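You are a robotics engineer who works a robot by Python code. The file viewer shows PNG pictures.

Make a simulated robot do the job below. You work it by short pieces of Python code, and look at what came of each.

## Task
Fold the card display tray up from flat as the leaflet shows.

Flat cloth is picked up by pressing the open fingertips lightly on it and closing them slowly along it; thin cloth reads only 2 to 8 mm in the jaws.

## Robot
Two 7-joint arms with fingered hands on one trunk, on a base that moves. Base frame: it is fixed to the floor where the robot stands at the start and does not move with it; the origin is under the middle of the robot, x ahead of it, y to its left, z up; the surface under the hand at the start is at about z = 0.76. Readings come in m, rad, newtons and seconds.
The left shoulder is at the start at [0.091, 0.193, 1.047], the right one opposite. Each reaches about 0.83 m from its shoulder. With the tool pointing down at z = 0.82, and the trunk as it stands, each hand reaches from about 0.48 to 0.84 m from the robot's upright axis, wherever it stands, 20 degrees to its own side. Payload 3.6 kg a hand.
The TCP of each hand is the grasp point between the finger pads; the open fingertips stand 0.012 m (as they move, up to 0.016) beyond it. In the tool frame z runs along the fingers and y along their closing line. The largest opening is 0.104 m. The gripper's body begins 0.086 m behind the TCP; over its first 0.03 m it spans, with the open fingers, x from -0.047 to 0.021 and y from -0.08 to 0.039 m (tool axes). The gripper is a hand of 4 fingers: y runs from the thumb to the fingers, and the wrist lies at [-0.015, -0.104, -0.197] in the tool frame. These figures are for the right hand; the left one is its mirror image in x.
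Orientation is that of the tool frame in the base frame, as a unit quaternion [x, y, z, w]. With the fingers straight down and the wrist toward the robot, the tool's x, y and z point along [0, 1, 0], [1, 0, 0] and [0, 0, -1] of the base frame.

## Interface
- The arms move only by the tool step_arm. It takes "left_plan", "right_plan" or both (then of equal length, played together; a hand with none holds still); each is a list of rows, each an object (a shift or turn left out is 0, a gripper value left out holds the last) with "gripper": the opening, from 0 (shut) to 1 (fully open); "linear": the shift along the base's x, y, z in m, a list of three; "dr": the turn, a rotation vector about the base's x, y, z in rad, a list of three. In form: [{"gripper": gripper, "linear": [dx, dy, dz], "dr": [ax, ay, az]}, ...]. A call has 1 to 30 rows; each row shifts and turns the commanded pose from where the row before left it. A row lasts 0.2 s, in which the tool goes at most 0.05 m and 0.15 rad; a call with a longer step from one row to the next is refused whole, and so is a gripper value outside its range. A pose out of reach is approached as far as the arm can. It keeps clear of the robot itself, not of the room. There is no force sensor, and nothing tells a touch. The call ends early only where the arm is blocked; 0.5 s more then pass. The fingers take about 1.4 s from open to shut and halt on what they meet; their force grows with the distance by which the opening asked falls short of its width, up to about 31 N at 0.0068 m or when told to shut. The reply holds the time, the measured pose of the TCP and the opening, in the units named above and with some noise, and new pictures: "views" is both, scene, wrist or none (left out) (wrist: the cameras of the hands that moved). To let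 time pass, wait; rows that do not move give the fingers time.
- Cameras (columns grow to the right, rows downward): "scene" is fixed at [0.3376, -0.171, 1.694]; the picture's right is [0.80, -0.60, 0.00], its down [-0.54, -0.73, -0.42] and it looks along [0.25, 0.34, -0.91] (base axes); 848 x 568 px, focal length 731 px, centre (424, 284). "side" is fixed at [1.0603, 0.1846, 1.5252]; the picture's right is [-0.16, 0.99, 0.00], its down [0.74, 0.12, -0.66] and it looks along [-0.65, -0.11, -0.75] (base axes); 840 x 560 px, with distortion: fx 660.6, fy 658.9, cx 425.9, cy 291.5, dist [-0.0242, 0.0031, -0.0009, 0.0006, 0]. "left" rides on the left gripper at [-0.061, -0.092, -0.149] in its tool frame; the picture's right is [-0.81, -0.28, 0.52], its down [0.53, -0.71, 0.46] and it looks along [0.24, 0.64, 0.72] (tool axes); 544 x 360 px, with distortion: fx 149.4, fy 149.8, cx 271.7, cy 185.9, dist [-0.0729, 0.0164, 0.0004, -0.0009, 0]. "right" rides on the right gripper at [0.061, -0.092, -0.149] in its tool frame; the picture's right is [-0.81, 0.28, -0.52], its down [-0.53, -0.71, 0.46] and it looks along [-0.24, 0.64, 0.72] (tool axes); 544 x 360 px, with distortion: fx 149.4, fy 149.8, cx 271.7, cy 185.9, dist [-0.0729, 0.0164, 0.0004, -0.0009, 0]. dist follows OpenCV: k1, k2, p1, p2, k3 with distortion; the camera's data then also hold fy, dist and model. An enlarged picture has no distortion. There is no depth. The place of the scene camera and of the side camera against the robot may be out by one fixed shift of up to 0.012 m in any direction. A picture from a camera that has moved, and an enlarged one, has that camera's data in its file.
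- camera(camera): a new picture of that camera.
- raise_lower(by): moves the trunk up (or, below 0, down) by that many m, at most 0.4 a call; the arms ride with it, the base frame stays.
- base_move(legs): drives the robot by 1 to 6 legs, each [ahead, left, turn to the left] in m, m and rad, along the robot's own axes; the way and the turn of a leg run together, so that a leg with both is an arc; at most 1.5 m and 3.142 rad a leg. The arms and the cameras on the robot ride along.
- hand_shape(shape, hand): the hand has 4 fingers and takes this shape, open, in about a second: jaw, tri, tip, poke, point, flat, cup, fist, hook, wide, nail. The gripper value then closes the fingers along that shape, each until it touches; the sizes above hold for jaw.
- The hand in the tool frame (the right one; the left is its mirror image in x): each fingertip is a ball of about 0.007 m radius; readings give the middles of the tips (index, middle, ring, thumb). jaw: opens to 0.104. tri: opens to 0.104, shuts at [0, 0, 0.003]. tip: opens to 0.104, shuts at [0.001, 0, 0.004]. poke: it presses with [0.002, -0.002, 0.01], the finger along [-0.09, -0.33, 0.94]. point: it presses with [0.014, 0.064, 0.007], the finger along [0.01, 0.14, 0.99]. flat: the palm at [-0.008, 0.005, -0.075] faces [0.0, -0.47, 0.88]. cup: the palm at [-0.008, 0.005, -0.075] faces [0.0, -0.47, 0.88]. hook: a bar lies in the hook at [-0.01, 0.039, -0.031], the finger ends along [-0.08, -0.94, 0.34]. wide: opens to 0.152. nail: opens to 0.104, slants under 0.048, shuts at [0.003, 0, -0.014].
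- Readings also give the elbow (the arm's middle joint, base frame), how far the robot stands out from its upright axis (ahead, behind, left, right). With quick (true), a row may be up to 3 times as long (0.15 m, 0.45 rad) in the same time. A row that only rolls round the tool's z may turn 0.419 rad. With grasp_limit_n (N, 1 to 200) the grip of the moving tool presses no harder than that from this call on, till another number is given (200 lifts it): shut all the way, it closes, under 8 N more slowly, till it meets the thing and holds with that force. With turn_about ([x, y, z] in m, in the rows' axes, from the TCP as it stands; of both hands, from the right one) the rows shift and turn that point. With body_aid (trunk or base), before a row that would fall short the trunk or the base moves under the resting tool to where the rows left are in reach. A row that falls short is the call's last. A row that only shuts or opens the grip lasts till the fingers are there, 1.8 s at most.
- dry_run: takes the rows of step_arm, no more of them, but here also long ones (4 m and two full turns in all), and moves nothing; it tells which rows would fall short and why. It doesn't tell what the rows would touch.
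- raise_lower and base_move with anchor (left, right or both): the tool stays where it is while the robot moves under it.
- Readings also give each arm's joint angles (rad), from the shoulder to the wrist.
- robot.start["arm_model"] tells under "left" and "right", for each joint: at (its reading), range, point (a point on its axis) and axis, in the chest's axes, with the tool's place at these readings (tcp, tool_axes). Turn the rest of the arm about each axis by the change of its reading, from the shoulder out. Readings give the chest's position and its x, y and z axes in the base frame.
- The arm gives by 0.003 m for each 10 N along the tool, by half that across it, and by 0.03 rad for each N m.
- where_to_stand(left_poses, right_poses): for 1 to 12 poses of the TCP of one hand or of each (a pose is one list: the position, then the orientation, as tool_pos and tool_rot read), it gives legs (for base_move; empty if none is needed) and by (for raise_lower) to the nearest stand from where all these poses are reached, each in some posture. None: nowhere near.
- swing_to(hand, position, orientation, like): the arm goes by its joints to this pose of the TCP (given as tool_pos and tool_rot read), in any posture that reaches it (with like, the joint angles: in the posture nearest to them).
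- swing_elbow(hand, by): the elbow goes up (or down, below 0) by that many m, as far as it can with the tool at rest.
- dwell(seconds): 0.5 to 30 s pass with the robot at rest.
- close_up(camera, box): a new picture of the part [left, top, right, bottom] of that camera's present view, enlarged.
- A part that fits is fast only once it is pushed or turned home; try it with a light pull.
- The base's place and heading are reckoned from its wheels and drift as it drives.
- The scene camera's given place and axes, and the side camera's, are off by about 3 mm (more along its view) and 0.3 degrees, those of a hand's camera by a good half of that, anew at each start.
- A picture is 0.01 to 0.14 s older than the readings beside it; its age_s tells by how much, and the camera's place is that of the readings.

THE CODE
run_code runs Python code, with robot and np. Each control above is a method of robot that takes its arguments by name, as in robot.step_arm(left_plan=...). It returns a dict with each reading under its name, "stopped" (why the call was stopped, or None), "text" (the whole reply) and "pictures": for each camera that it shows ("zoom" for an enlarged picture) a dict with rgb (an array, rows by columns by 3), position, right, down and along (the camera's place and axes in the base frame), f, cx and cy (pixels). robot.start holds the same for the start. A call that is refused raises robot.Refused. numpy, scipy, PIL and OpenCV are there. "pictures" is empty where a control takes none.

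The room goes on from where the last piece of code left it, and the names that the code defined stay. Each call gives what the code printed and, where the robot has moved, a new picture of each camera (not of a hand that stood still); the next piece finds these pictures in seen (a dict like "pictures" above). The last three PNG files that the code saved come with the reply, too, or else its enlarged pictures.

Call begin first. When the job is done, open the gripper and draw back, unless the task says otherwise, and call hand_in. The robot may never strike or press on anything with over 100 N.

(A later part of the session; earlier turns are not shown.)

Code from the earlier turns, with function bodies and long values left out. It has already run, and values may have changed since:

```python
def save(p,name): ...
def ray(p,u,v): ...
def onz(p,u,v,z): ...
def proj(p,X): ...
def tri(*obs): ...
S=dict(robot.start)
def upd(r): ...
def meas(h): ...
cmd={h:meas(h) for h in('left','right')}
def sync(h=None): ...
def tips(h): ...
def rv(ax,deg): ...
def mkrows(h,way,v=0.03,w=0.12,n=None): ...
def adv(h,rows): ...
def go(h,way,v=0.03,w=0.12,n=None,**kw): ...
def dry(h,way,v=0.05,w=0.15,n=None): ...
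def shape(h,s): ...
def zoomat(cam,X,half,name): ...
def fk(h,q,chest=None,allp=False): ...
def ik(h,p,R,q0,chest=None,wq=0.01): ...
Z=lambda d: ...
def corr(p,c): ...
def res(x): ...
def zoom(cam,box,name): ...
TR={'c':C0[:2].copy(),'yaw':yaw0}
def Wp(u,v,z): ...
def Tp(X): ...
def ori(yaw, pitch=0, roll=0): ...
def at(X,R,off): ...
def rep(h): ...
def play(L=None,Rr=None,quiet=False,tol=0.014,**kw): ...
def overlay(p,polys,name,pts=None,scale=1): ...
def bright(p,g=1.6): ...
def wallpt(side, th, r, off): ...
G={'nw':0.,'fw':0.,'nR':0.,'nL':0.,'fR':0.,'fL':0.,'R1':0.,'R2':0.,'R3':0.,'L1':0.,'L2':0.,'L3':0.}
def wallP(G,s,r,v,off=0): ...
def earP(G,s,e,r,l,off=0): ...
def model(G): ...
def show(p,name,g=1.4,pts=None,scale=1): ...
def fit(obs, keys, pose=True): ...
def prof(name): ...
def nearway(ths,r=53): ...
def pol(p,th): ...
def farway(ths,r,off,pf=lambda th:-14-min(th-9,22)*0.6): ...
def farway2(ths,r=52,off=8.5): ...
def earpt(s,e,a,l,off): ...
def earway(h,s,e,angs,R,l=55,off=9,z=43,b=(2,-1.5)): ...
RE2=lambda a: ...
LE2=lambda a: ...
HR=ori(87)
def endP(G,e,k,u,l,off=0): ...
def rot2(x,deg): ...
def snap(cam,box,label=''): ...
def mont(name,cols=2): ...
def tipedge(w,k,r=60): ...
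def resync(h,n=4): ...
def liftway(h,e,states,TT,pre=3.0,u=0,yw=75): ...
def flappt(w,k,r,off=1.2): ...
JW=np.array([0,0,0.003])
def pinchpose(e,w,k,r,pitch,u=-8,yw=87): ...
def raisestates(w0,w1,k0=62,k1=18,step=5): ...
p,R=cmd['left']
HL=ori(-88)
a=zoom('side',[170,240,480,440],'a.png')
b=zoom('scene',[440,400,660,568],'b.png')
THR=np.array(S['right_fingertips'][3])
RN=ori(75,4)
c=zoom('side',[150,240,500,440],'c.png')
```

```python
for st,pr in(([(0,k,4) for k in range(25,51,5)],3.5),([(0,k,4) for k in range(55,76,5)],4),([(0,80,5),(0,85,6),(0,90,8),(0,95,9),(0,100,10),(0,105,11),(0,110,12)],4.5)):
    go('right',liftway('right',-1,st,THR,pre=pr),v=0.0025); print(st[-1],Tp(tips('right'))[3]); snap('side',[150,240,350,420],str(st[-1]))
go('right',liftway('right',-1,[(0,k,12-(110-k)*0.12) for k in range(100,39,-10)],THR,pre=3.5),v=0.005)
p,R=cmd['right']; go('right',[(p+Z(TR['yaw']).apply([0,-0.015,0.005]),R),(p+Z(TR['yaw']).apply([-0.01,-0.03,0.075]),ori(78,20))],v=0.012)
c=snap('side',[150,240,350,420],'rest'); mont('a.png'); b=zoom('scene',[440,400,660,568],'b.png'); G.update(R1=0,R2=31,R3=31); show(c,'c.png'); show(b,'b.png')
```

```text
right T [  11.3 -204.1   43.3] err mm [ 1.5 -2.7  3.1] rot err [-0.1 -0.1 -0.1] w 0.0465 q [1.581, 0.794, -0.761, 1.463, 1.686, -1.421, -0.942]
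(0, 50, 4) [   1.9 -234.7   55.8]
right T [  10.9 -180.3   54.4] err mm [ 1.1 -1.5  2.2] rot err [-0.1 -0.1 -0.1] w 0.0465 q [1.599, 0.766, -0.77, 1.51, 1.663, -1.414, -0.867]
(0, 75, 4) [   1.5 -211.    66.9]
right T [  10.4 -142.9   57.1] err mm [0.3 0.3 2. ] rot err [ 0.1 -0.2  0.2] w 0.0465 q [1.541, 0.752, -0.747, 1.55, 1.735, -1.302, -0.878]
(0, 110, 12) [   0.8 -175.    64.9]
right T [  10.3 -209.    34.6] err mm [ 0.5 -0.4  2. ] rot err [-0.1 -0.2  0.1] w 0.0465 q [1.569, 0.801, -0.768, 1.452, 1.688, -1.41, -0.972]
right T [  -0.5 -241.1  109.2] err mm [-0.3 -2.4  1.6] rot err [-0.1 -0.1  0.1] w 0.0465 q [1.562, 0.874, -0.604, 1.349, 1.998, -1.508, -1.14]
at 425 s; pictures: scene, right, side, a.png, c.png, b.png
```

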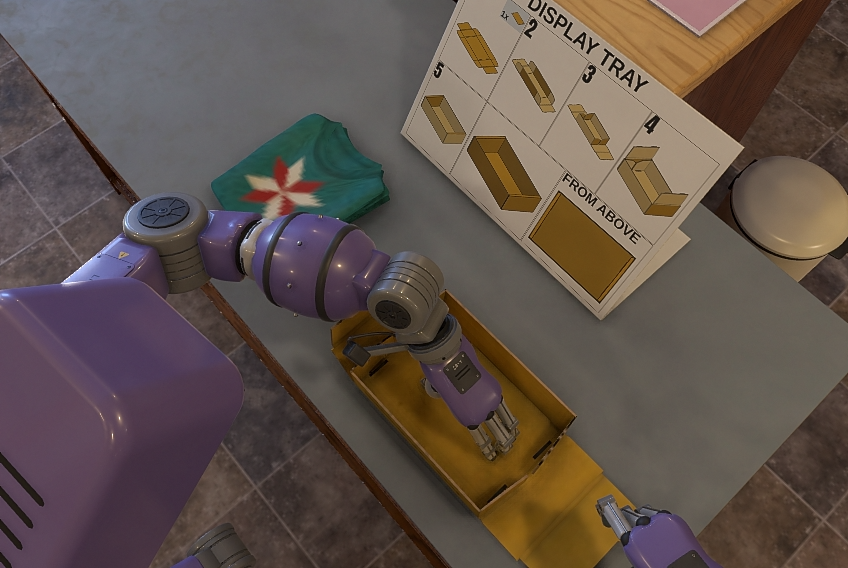

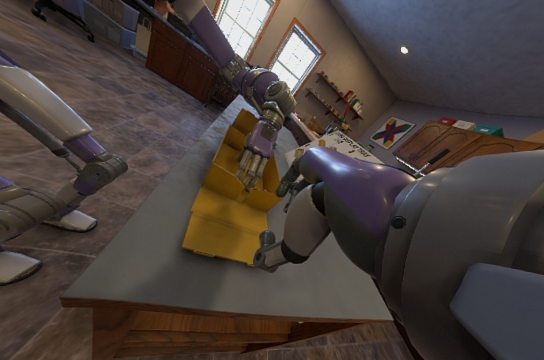

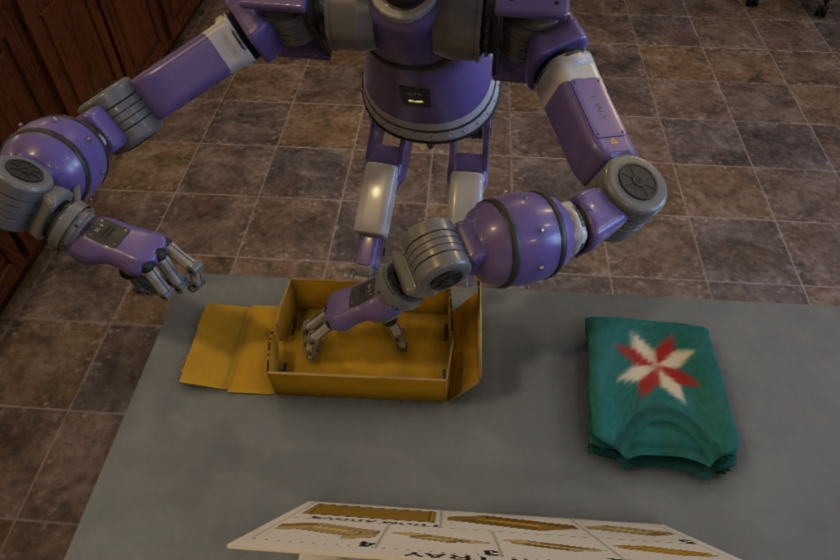

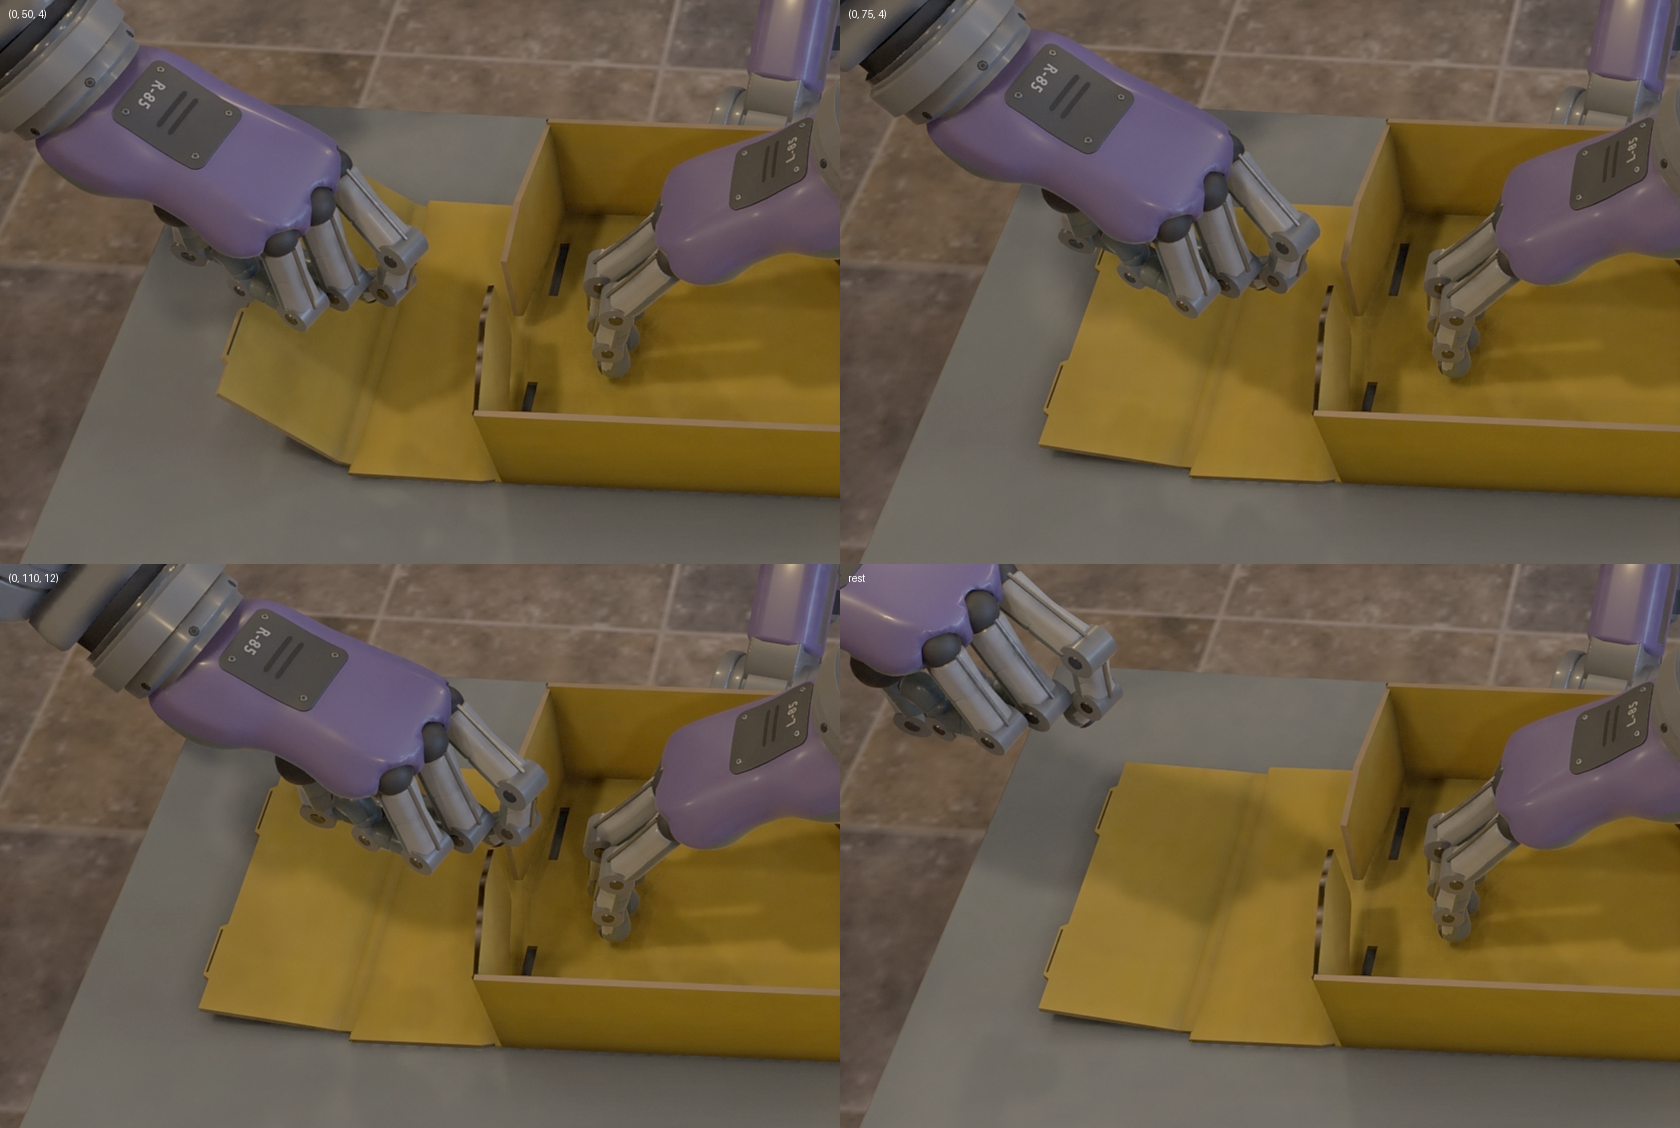

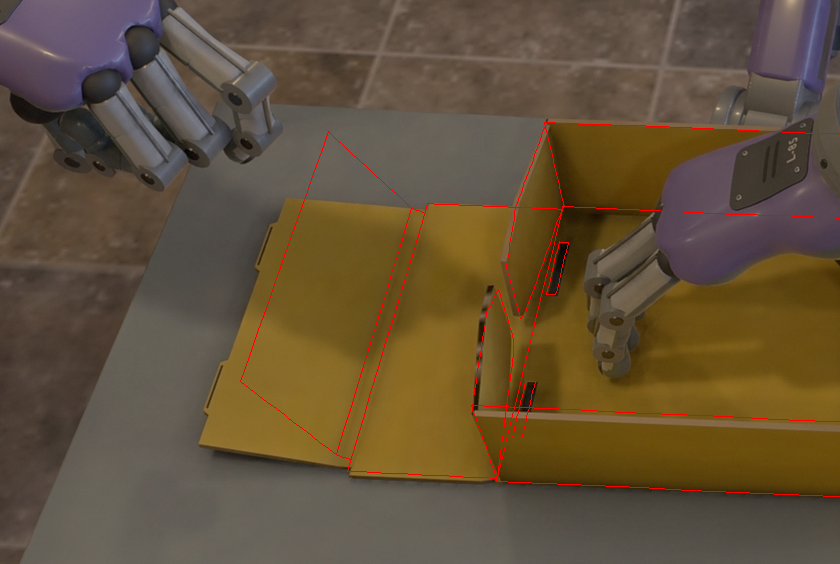

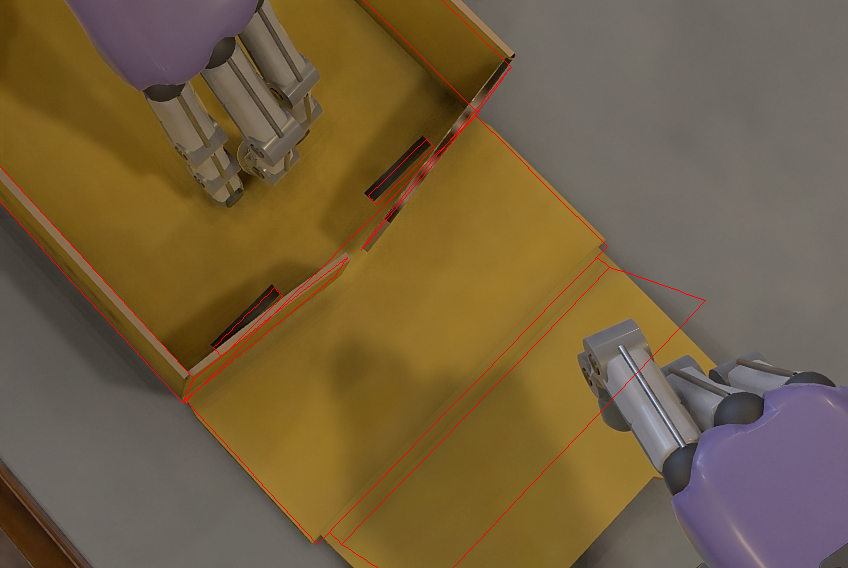

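```python
G.update(R2=4,R3=4)
fit([(c,(199,445),lambda G:endP(G,-1,2,70.5,60)),(c,(286,199),lambda G:endP(G,-1,2,-70.5,60)),(c,(569,243),(-56.2,-109.5,2)),(b,(209,344),(-56.2,-109.5,2)),(b,(423,136),(56.2,-109.5,2)),(c,(350,472),lambda G:endP(G,-1,0,76.5,66))],['R3'])
RN=ori(78,5)
def underway(e,states,TT,r=53,off=10,u=0,yw=78):
    way=[]
    for w,k,p in states:
        v,z=flappt(w,k,r,off); way.append(at(Wp(u,e*v,z),ori(-e*yw,p),TT))
    return way
go('right',[at(Wp(0,-263,50),RN,THR),at(Wp(0,-263,12),RN,THR)],v=0.012); go('right',[at(Wp(0,-263,6.5),RN,THR)],v=0.004); print(Tp(tips('right'))[3])
go('right',[at(Wp(0,v,z),RN,THR) for v,z in[(-256,6.5),(-252,7),(-248,9),(-244,12)]]+underway(-1,[(0,26,5),(0,32,5)],THR),v=0.002); print(Tp(tips('right'))[3])
snap('right',[235,200,305,270],'32'); snap('side',[150,240,350,420],'32'); mont('a.png')
```

```text
c [0.5304 0.0142] yaw 6.33 {'R3': 2.6} res mm [0.3 0.4 0.5 1.1 0.2 0. ]
right T [   7.8 -232.7    3.6] err mm [-0.4 -0.7  3.7] rot err [ 0.2 -0.1  0.3] w 0.0465 q [1.518, 0.789, -0.745, 1.328, 1.724, -1.435, -1.166]
right T [   9.  -231.9   -2.7] err mm [0.8 0.1 2.9] rot err [ 0.2 -0.1  0.4] w 0.0465 q [1.511, 0.785, -0.747, 1.321, 1.721, -1.429, -1.175]
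[   1.4 -263.4    9.1]
right T [   9.  -208.9   14.1] err mm [ 0.7 -1.3  2.8] rot err [ 0.  -0.1  0.3] w 0.0465 q [1.539, 0.78, -0.775, 1.396, 1.716, -1.408, -1.082]
[   0.1 -240.    25.6]
at 433 s; pictures: scene, right, left, side, t.png, a.png
```

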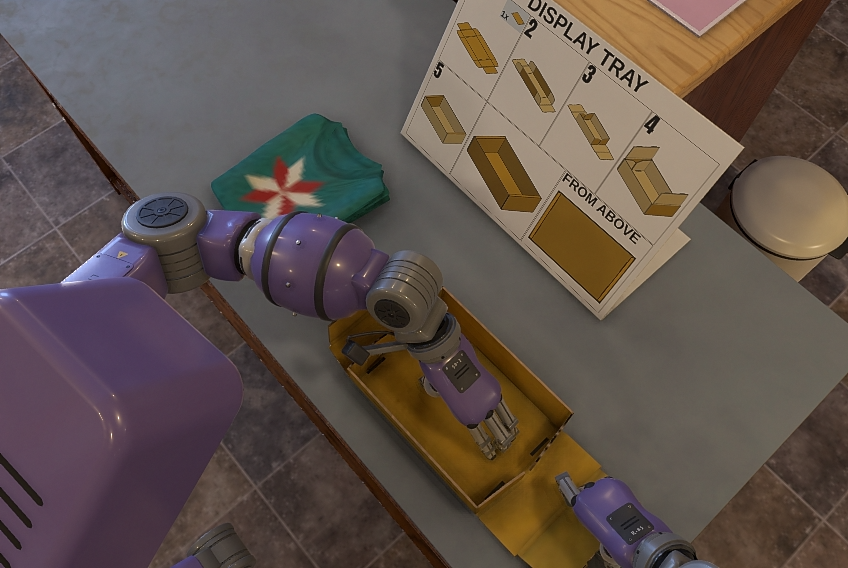

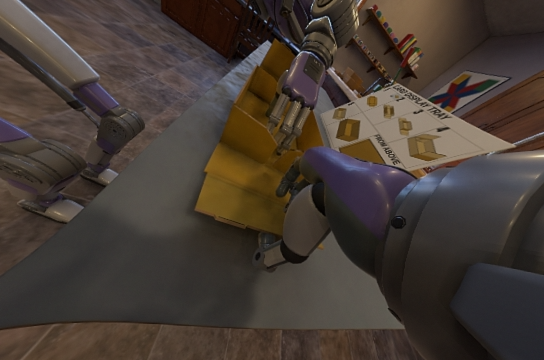

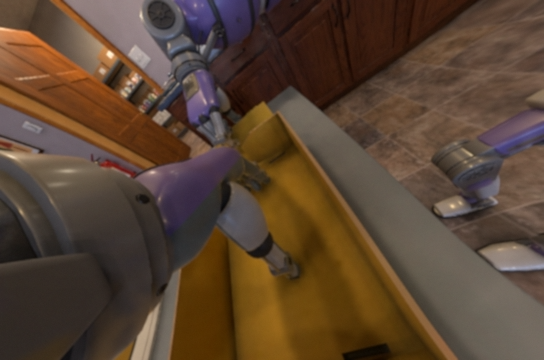

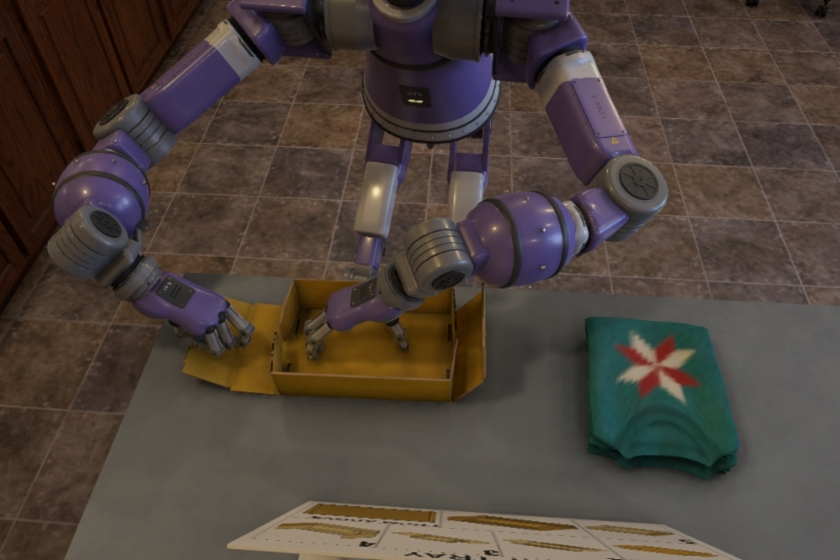

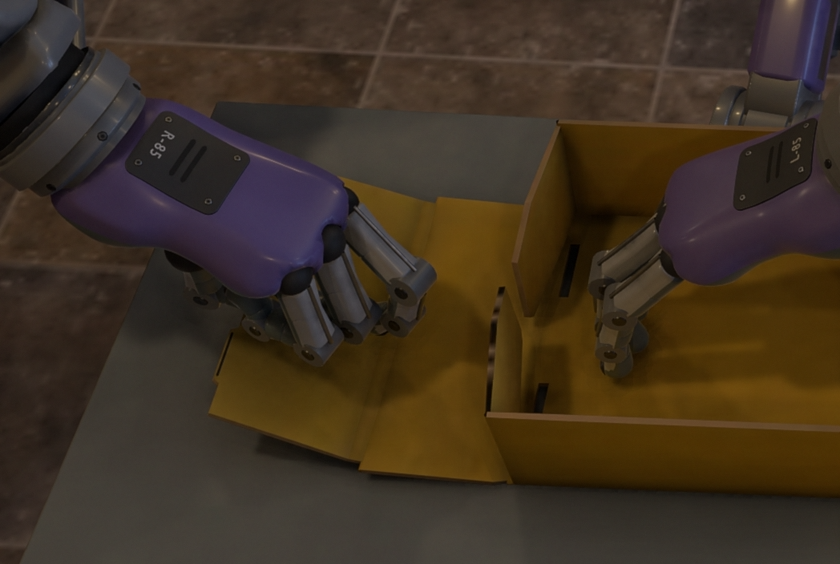

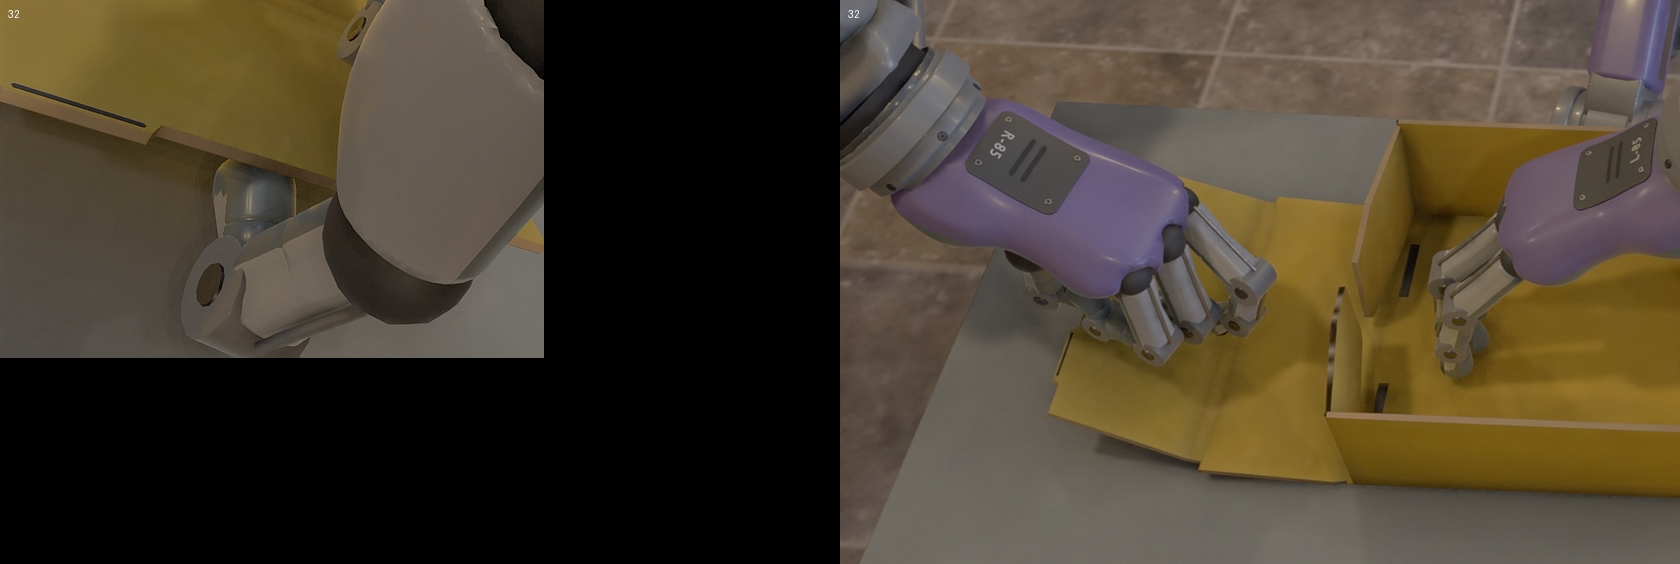

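```python
c=zoom('side',[150,240,500,440],'c.png'); b=zoom('scene',[440,400,660,568],'b.png')
c2=zoom('side',[150,240,350,420],'t.png')
fit([(c2,(209,412),lambda G:endP(G,-1,2,70.5,60)),(c2,(580,245),(-56.2,-109.5,2)),(c2,(560,296),(-24.8,-113.8,2)),(c2,(360,468),lambda G:endP(G,-1,0,76.5,66)),(c2,(438,197),lambda G:endP(G,-1,0,-76.5,66)),(c2,(549,384),(24.8,-109.5,2))],['R1','R3'])
show(c,'c.png'); show(b,'b.png'); print(Tp(tips('right'))[3])
```

```text
c [0.531  0.0199] yaw 6.36 {'R1': 5.5, 'R3': 17.9} res mm [0.  0.4 0.2 0.5 0.6 0.2]
[  -1.1 -245.6   25.6]
at 433 s; pictures: t.png, c.png, b.png
```

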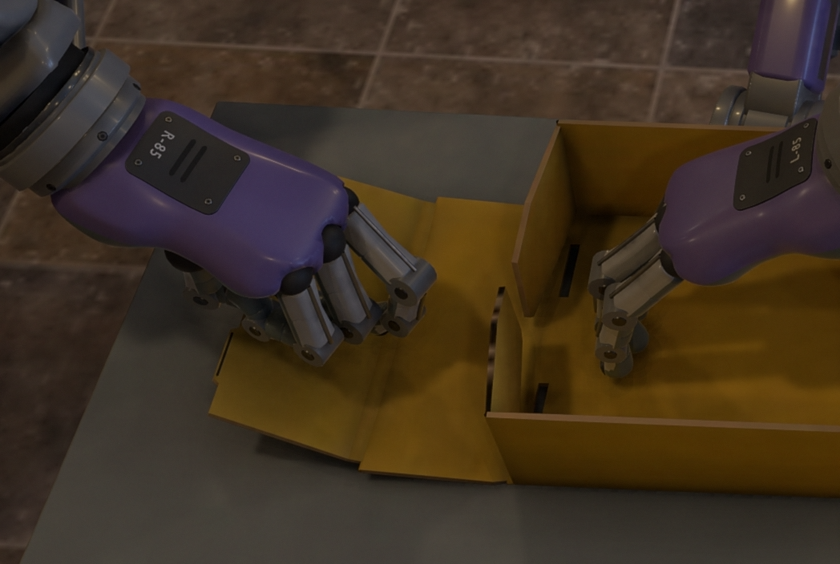

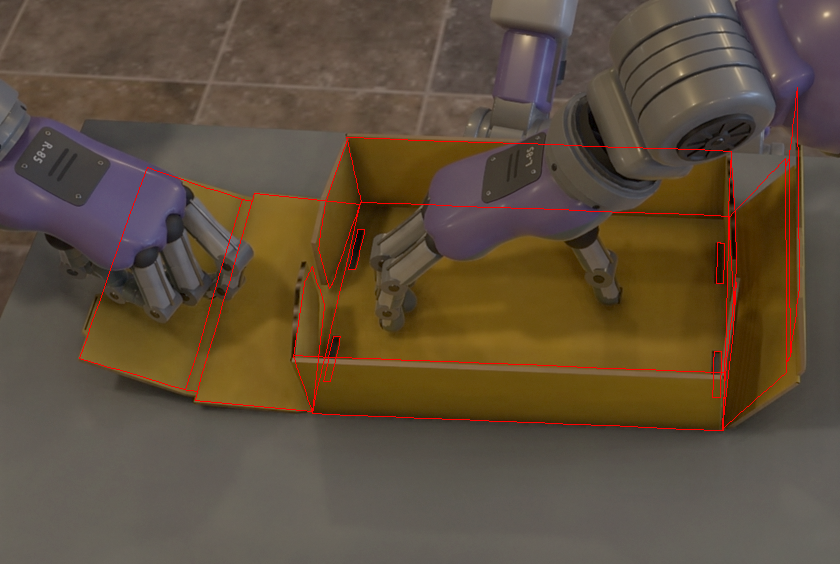

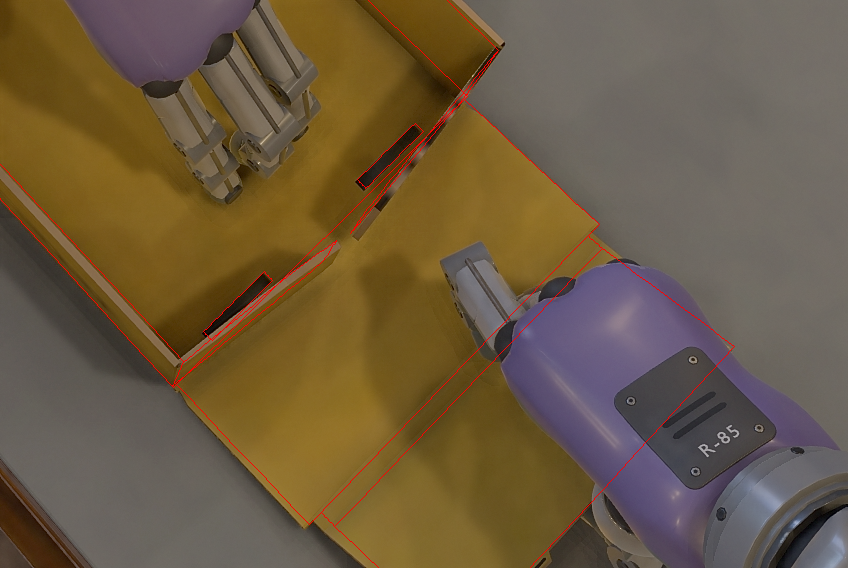

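```python
go('right',underway(-1,[(6,27,5),(6,33,5),(7,39,5),(7,45,5),(8,52,6),(8,60,6),(8,68,7),(8,76,8)],THR,r=55),v=0.003); snap('side',[150,240,350,420],'84')
go('right',underway(-1,[(8,84,9),(7,92,10),(6,100,11),(5,107,12)],THR,r=54),v=0.004); snap('side',[150,240,350,420],'112')
go('right',underway(-1,[(5,95,11),(5,80,9),(4,65,7),(3,50,5),(2,42,5)],THR,r=54),v=0.006)
p,R=cmd['right']; go('right',[(p+Z(TR['yaw']).apply([0,-0.017,0.008]),R),(p+Z(TR['yaw']).apply([-0.01,-0.035,0.085]),ori(78,20))],v=0.012)
c=snap('side',[150,240,350,420],'rest'); mont('a.png'); b=zoom('scene',[440,400,660,568],'b.png'); G.update(R1=0,R2=30,R3=30); show(c,'c.png'); show(b,'b.png')
```

```text
right T [   9.9 -172.3   60.8] err mm [ 1.6 -2.2  1.7] rot err [-0.2 -0.3  0.2] w 0.0466 q [1.59, 0.742, -0.749, 1.484, 1.726, -1.421, -0.941]
right T [   9.1 -145.7   62.1] err mm [ 0.7 -3.7  3.1] rot err [-0.2 -0.   0.3] w 0.0472 q [1.569, 0.723, -0.757, 1.515, 1.754, -1.353, -0.923]
right T [   8.5 -205.4   27.2] err mm [ 0.3 -2.6  2.1] rot err [-0.2 -0.3  0.1] w 0.0467 q [1.559, 0.771, -0.773, 1.422, 1.707, -1.419, -1.04]
right T [  -1.8 -238.6  113.1] err mm [-0.  -0.8  3. ] rot err [ 0.1 -0.1  0.2] w 0.0467 q [1.576, 0.864, -0.609, 1.354, 1.995, -1.51, -1.122]
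at 447 s; pictures: scene, right, side, a.png, c.png, b.png
```

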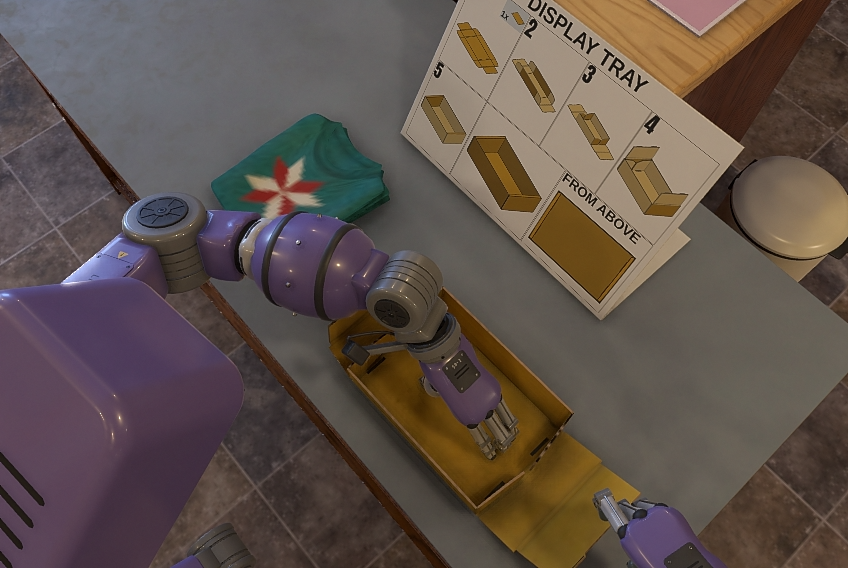

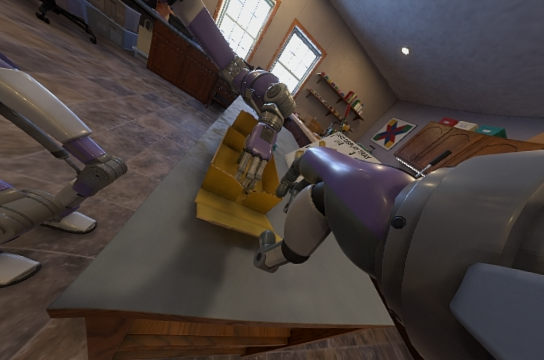

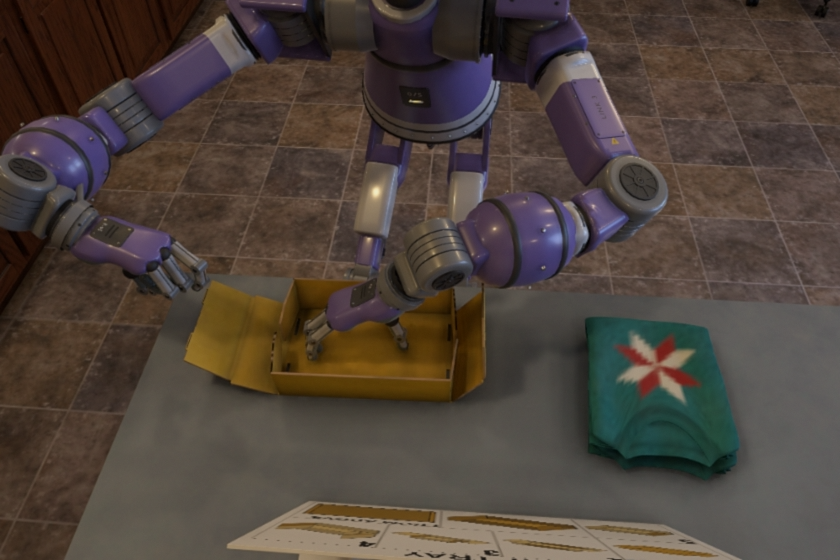

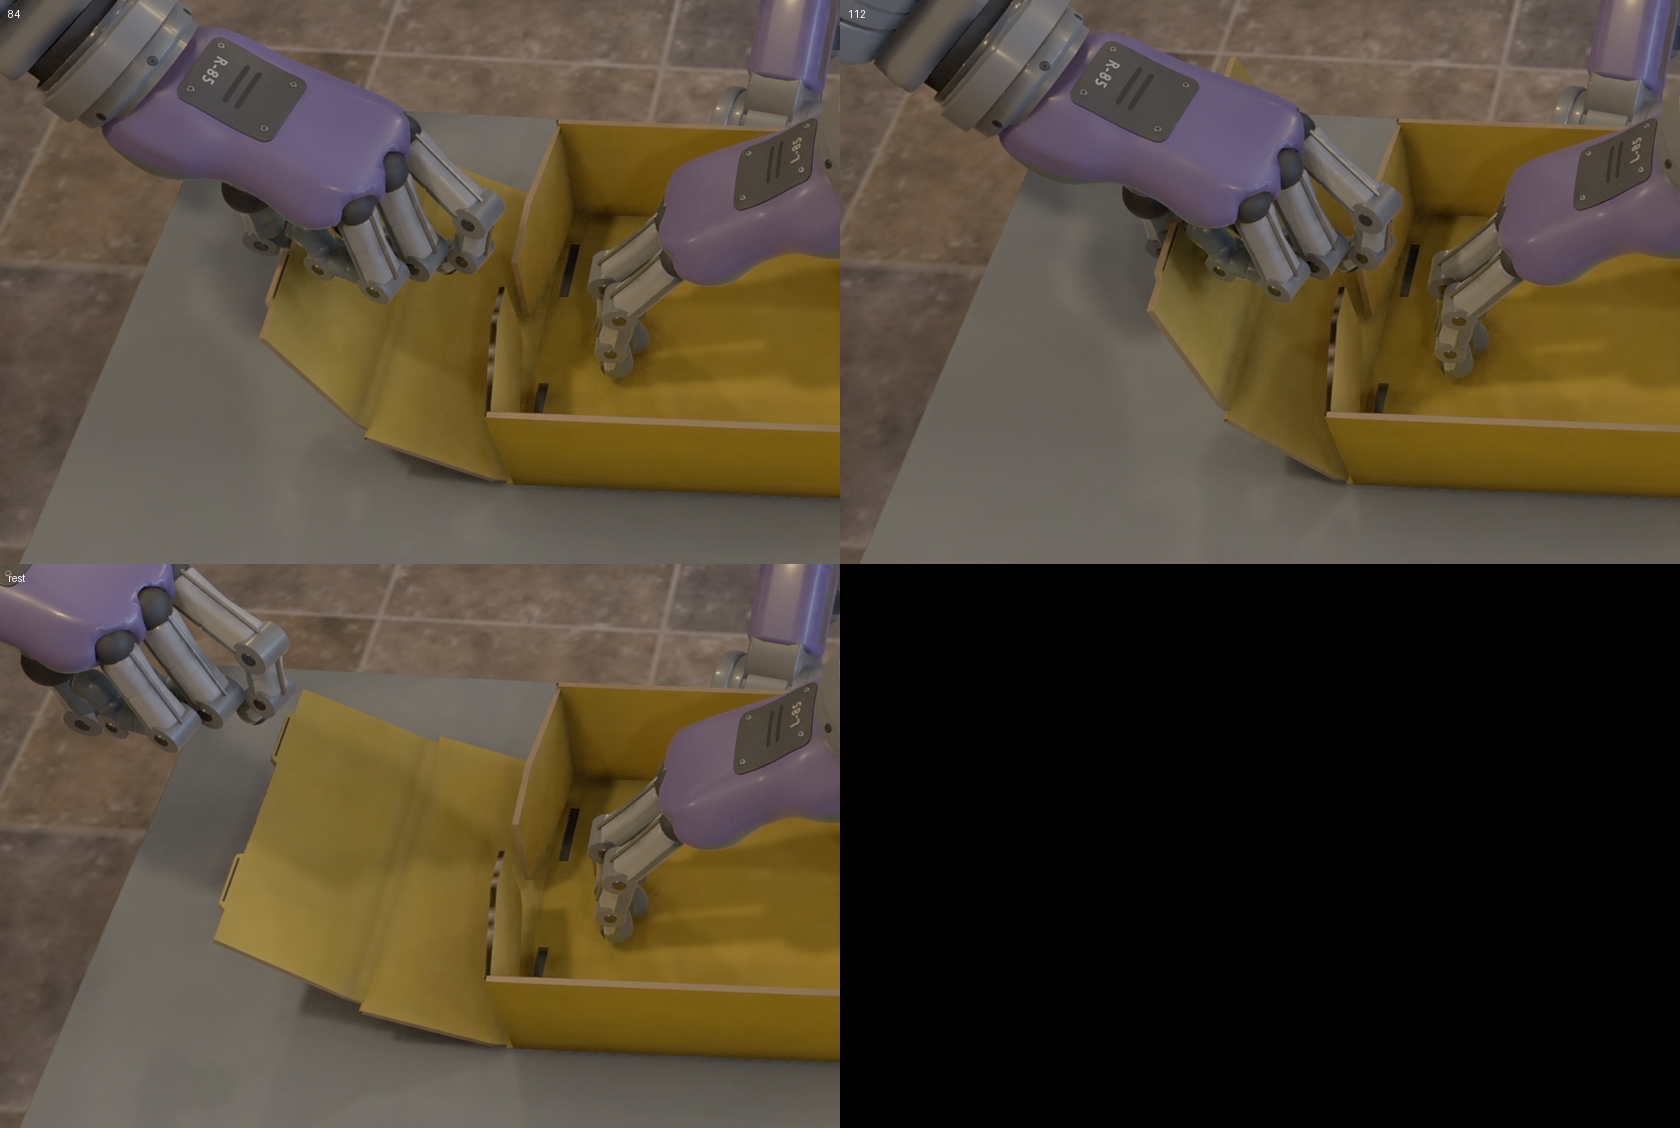

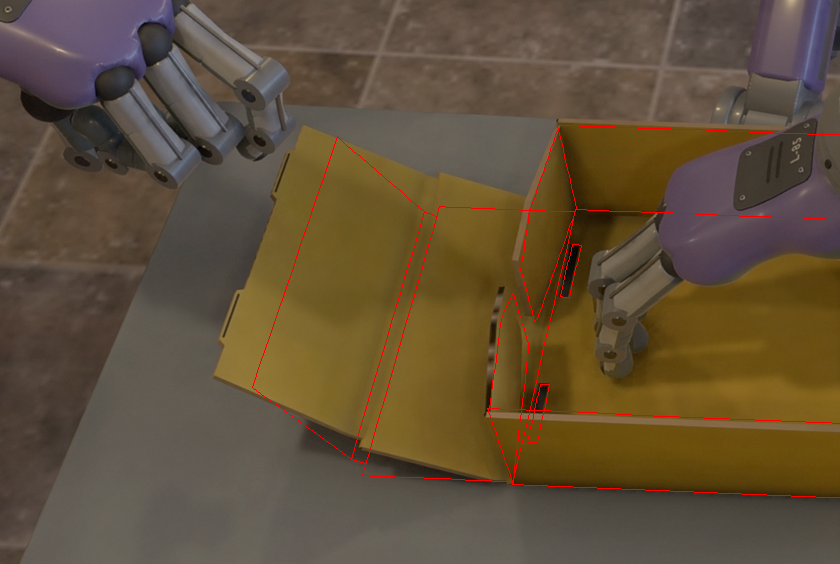

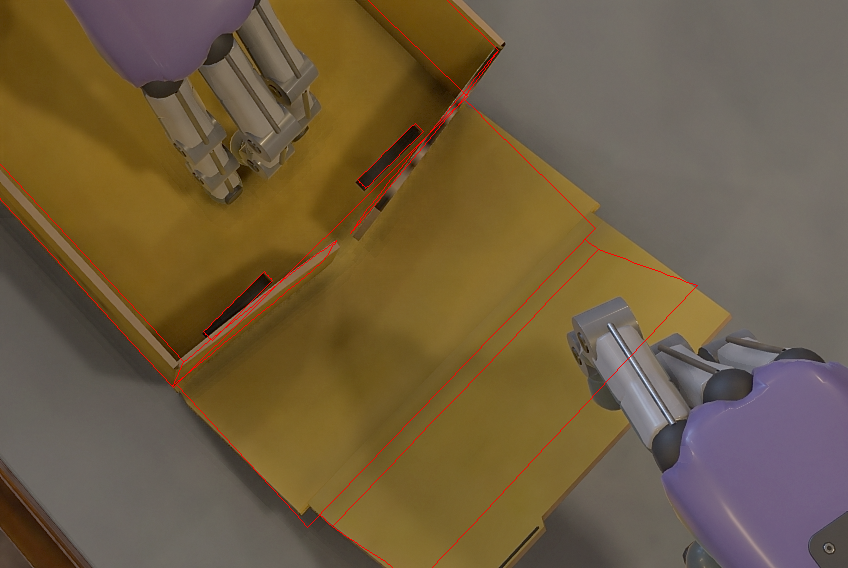

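```python
G.update(R1=22,R2=6,R3=6)
fit([(c,(214,376),lambda G:endP(G,-1,2,70.5,60)),(c,(303,126),lambda G:endP(G,-1,2,-70.5,60)),(c,(581,245),(-56.2,-109.5,2)),(b,(203,333),(-56.2,-109.5,2)),(b,(417,124),(56.2,-109.5,2)),(c,(360,445),lambda G:endP(G,-1,0,76.5,66)),(c,(440,173),lambda G:endP(G,-1,0,-76.5,66)),(b,(600,206),lambda G:endP(G,-1,0,76.5,66)),(b,(731,317),lambda G:endP(G,-1,2,70.5,60))],['R1','R3'])
w0=G['R1']; k0=G['R2']+G['R3']
def pp(w,k,r,pitch,yw=82): return pinchpose(-1,w,k,r,pitch,u=-8,yw=yw)
v,z=flappt(w0,k0,47); print(v,z)
pre=at(Wp(-8,-(v+35),z+45),ori(82,35),JW)
print(dry('right',[pre,pp(w0,k0,47,35),pp(45,22,47,22),pp(70,22,47,3),pp(92,20,47,-12)],n=1))
go('right',[at(Wp(-8,-(v+40),z+70),ori(82,35),JW)],v=0.015); shape('right','jaw'); go('right',[(None,None,0.4)],quiet=True); resync('right',2)
go('right',[pp(w0,k0,80,35)],v=0.012); go('right',[pp(w0,k0,47,35)],v=0.006); print(Tp(tips('right')))
a=zoom('right',[190,130,340,280],'a.png'); c=zoom('side',[120,230,340,420],'c.png'); show(c,'c.png')
```

```text
c [0.531  0.0199] yaw 6.2 {'R1': 21.1, 'R3': 8.1} res mm [0.6 0.2 0.4 0.7 1.1 0.5 0.5 0.5 1. ]
222.40849830956085 54.928117638313736
every row is in reach
right fingertips at the last pose, as now bent (base frame): [[0.534, -0.043, 0.892], [0.542, -0.071, 0.932], [0.559, -0.072, 0.94], [0.533, -0.103, 0.906]]
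right T [  -8.5 -265.5  128.7] err mm [-0.2 -1.4  1.3] rot err [-0.1  0.   0.2] w 0.0467 q [1.531, 0.834, -0.494, 1.14, 2.199, -1.649, -1.312]
right jaw [[0.0072, 0.0584, 0.0031], [-0.0109, 0.0549, 0.0045], [-0.0273, 0.0507, 0.0011], [0.0004, -0.0583, 0.0017]] 0.0936
resync right [[-0.3, -1.4, 1.3], [-0.3, -1.4, 1.3]]
right T [  -6.3 -251.3   76.1] err mm [ 1.9 -0.2 -0.3] rot err [ 0.2 -0.3 -0.2] w 0.042 q [1.421, 0.801, -0.483, 1.15, 2.166, -1.587, -1.401]
right T [  -7.8 -223.4   58.5] err mm [0.4 0.7 1.1] rot err [ 0.2 -0.3 -0.2] w 0.042 q [1.379, 0.785, -0.518, 1.213, 2.164, -1.504, -1.403]
[[ -10.5 -197.7   72.1]
 [   6.2 -200.2   71.9]
 [  21.5 -205.1   75.4]
 [ -11.7 -244.4   39.2]]
at 455 s; pictures: scene, right, side, a.png, c.png
```

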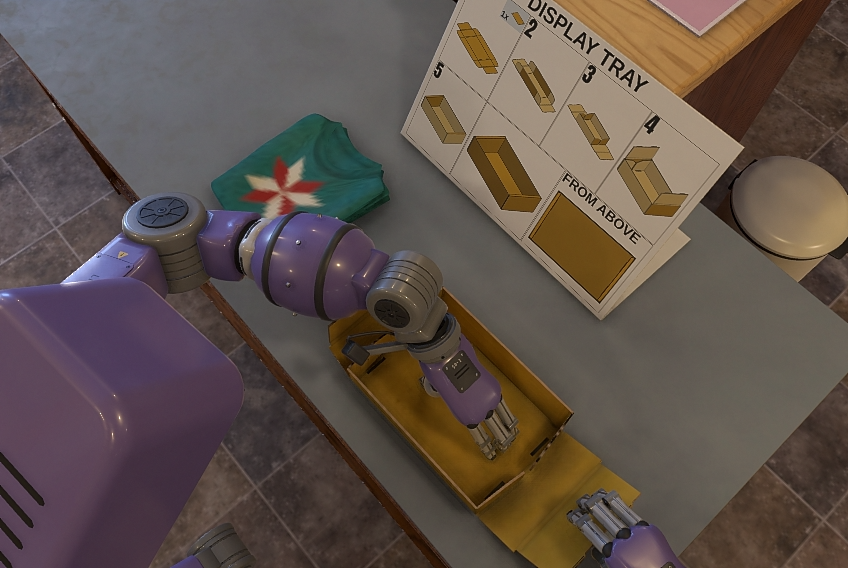

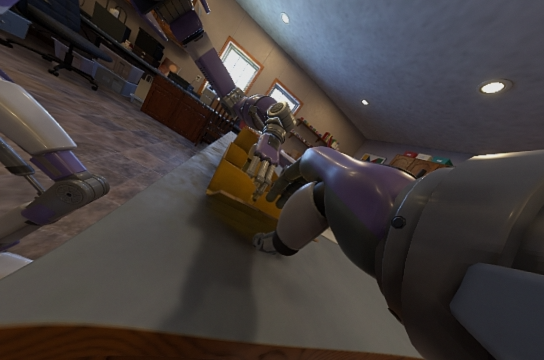

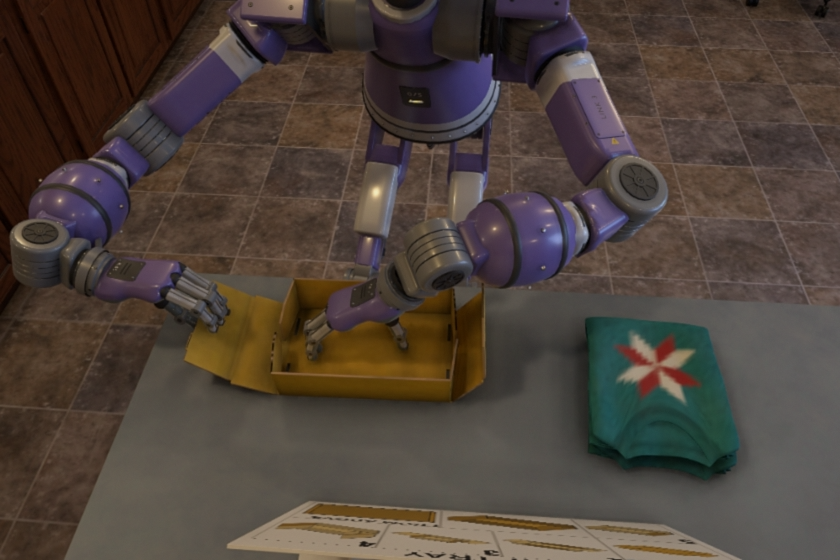

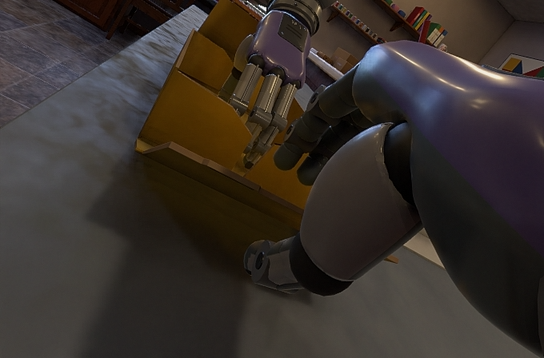

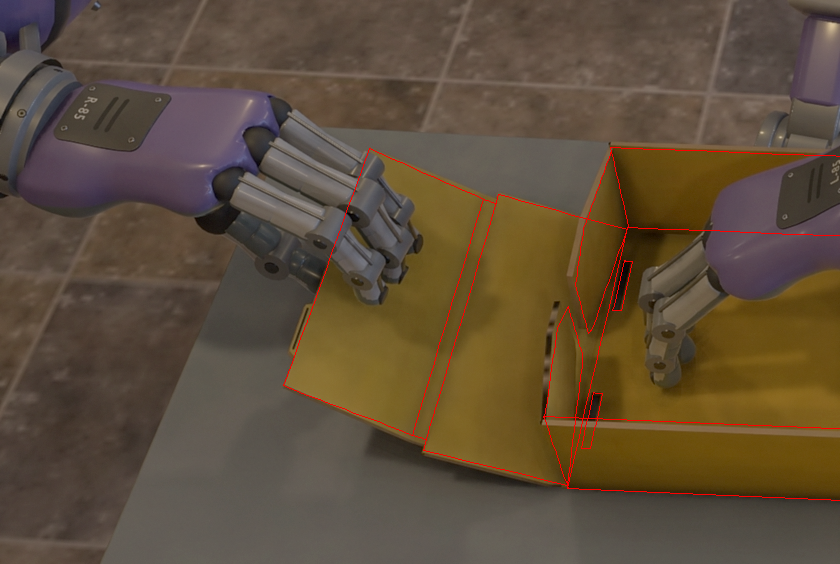

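```python
go('right',[pp(25,16,47,35)],v=0.004,quiet=True)
go('right',[(None,None,0.0)],grasp_limit_n=20); upd(robot.dwell(seconds=0.5)); print(Tp(tips('right')))
def st2(ws): return [(w,16+6*min((w-25)/30,1),min(35,90-(w+16+6*min((w-25)/30,1))+8)) for w in ws]
go('right',[pp(w,k,47,p,85) for w,k,p in st2(range(30,71,5))],v=0.005); rep('left')
snap('side',[170,220,370,420],'70'); snap('scene',[440,380,640,560],'70')
go('right',[pp(w,k,47,p,85) for w,k,p in st2([74,78,82,86,89,91])],v=0.004); rep('left')
c=snap('side',[170,220,370,420],'90'); b=snap('scene',[440,380,640,560],'90'); mont('a.png')
```

```text
right T [  -6.4 -218.8   65.8] err mm [ 1.8  0.4 -0. ] rot err [ 0.2 -0.5 -0. ] w 0.0 q [1.382, 0.787, -0.513, 1.243, 2.164, -1.494, -1.377]
[[ -15.4 -214.3   64.4]
 [   4.7 -214.9   65.6]
 [  20.7 -218.6   68.7]
 [  -8.2 -225.1   57.4]]
right T [  -8.3 -138.2  119.7] err mm [-0.3  1.2 -0.7] rot err [ 0.2 -0.2  0.3] w 0.0 q [1.733, 0.703, -0.791, 1.557, 1.78, -1.525, -0.845]
left T [-10.5 -18.   10.2] err mm [ 1.  -3.3  7.2] rot err [-1.1 -0.5 -0.4] w 0.1099 q [1.74, 0.569, -1.201, 1.669, 1.496, -1.11, -0.489]
right T [ -6.9 -96.5 118.9] err mm [ 1.  -1.  -2.1] rot err [ 0.2 -0.4  0.2] w 0.0 q [1.92, 0.51, -0.998, 1.571, 1.539, -1.679, -0.599]
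left T [-10.1 -16.7  11.4] err mm [ 1.4 -2.1  8.4] rot err [-1.2 -0.7 -0.2] w 0.1086 q [1.738, 0.572, -1.199, 1.672, 1.497, -1.108, -0.49]
at 468 s; pictures: scene, right, left, side, t.png, a.png
```

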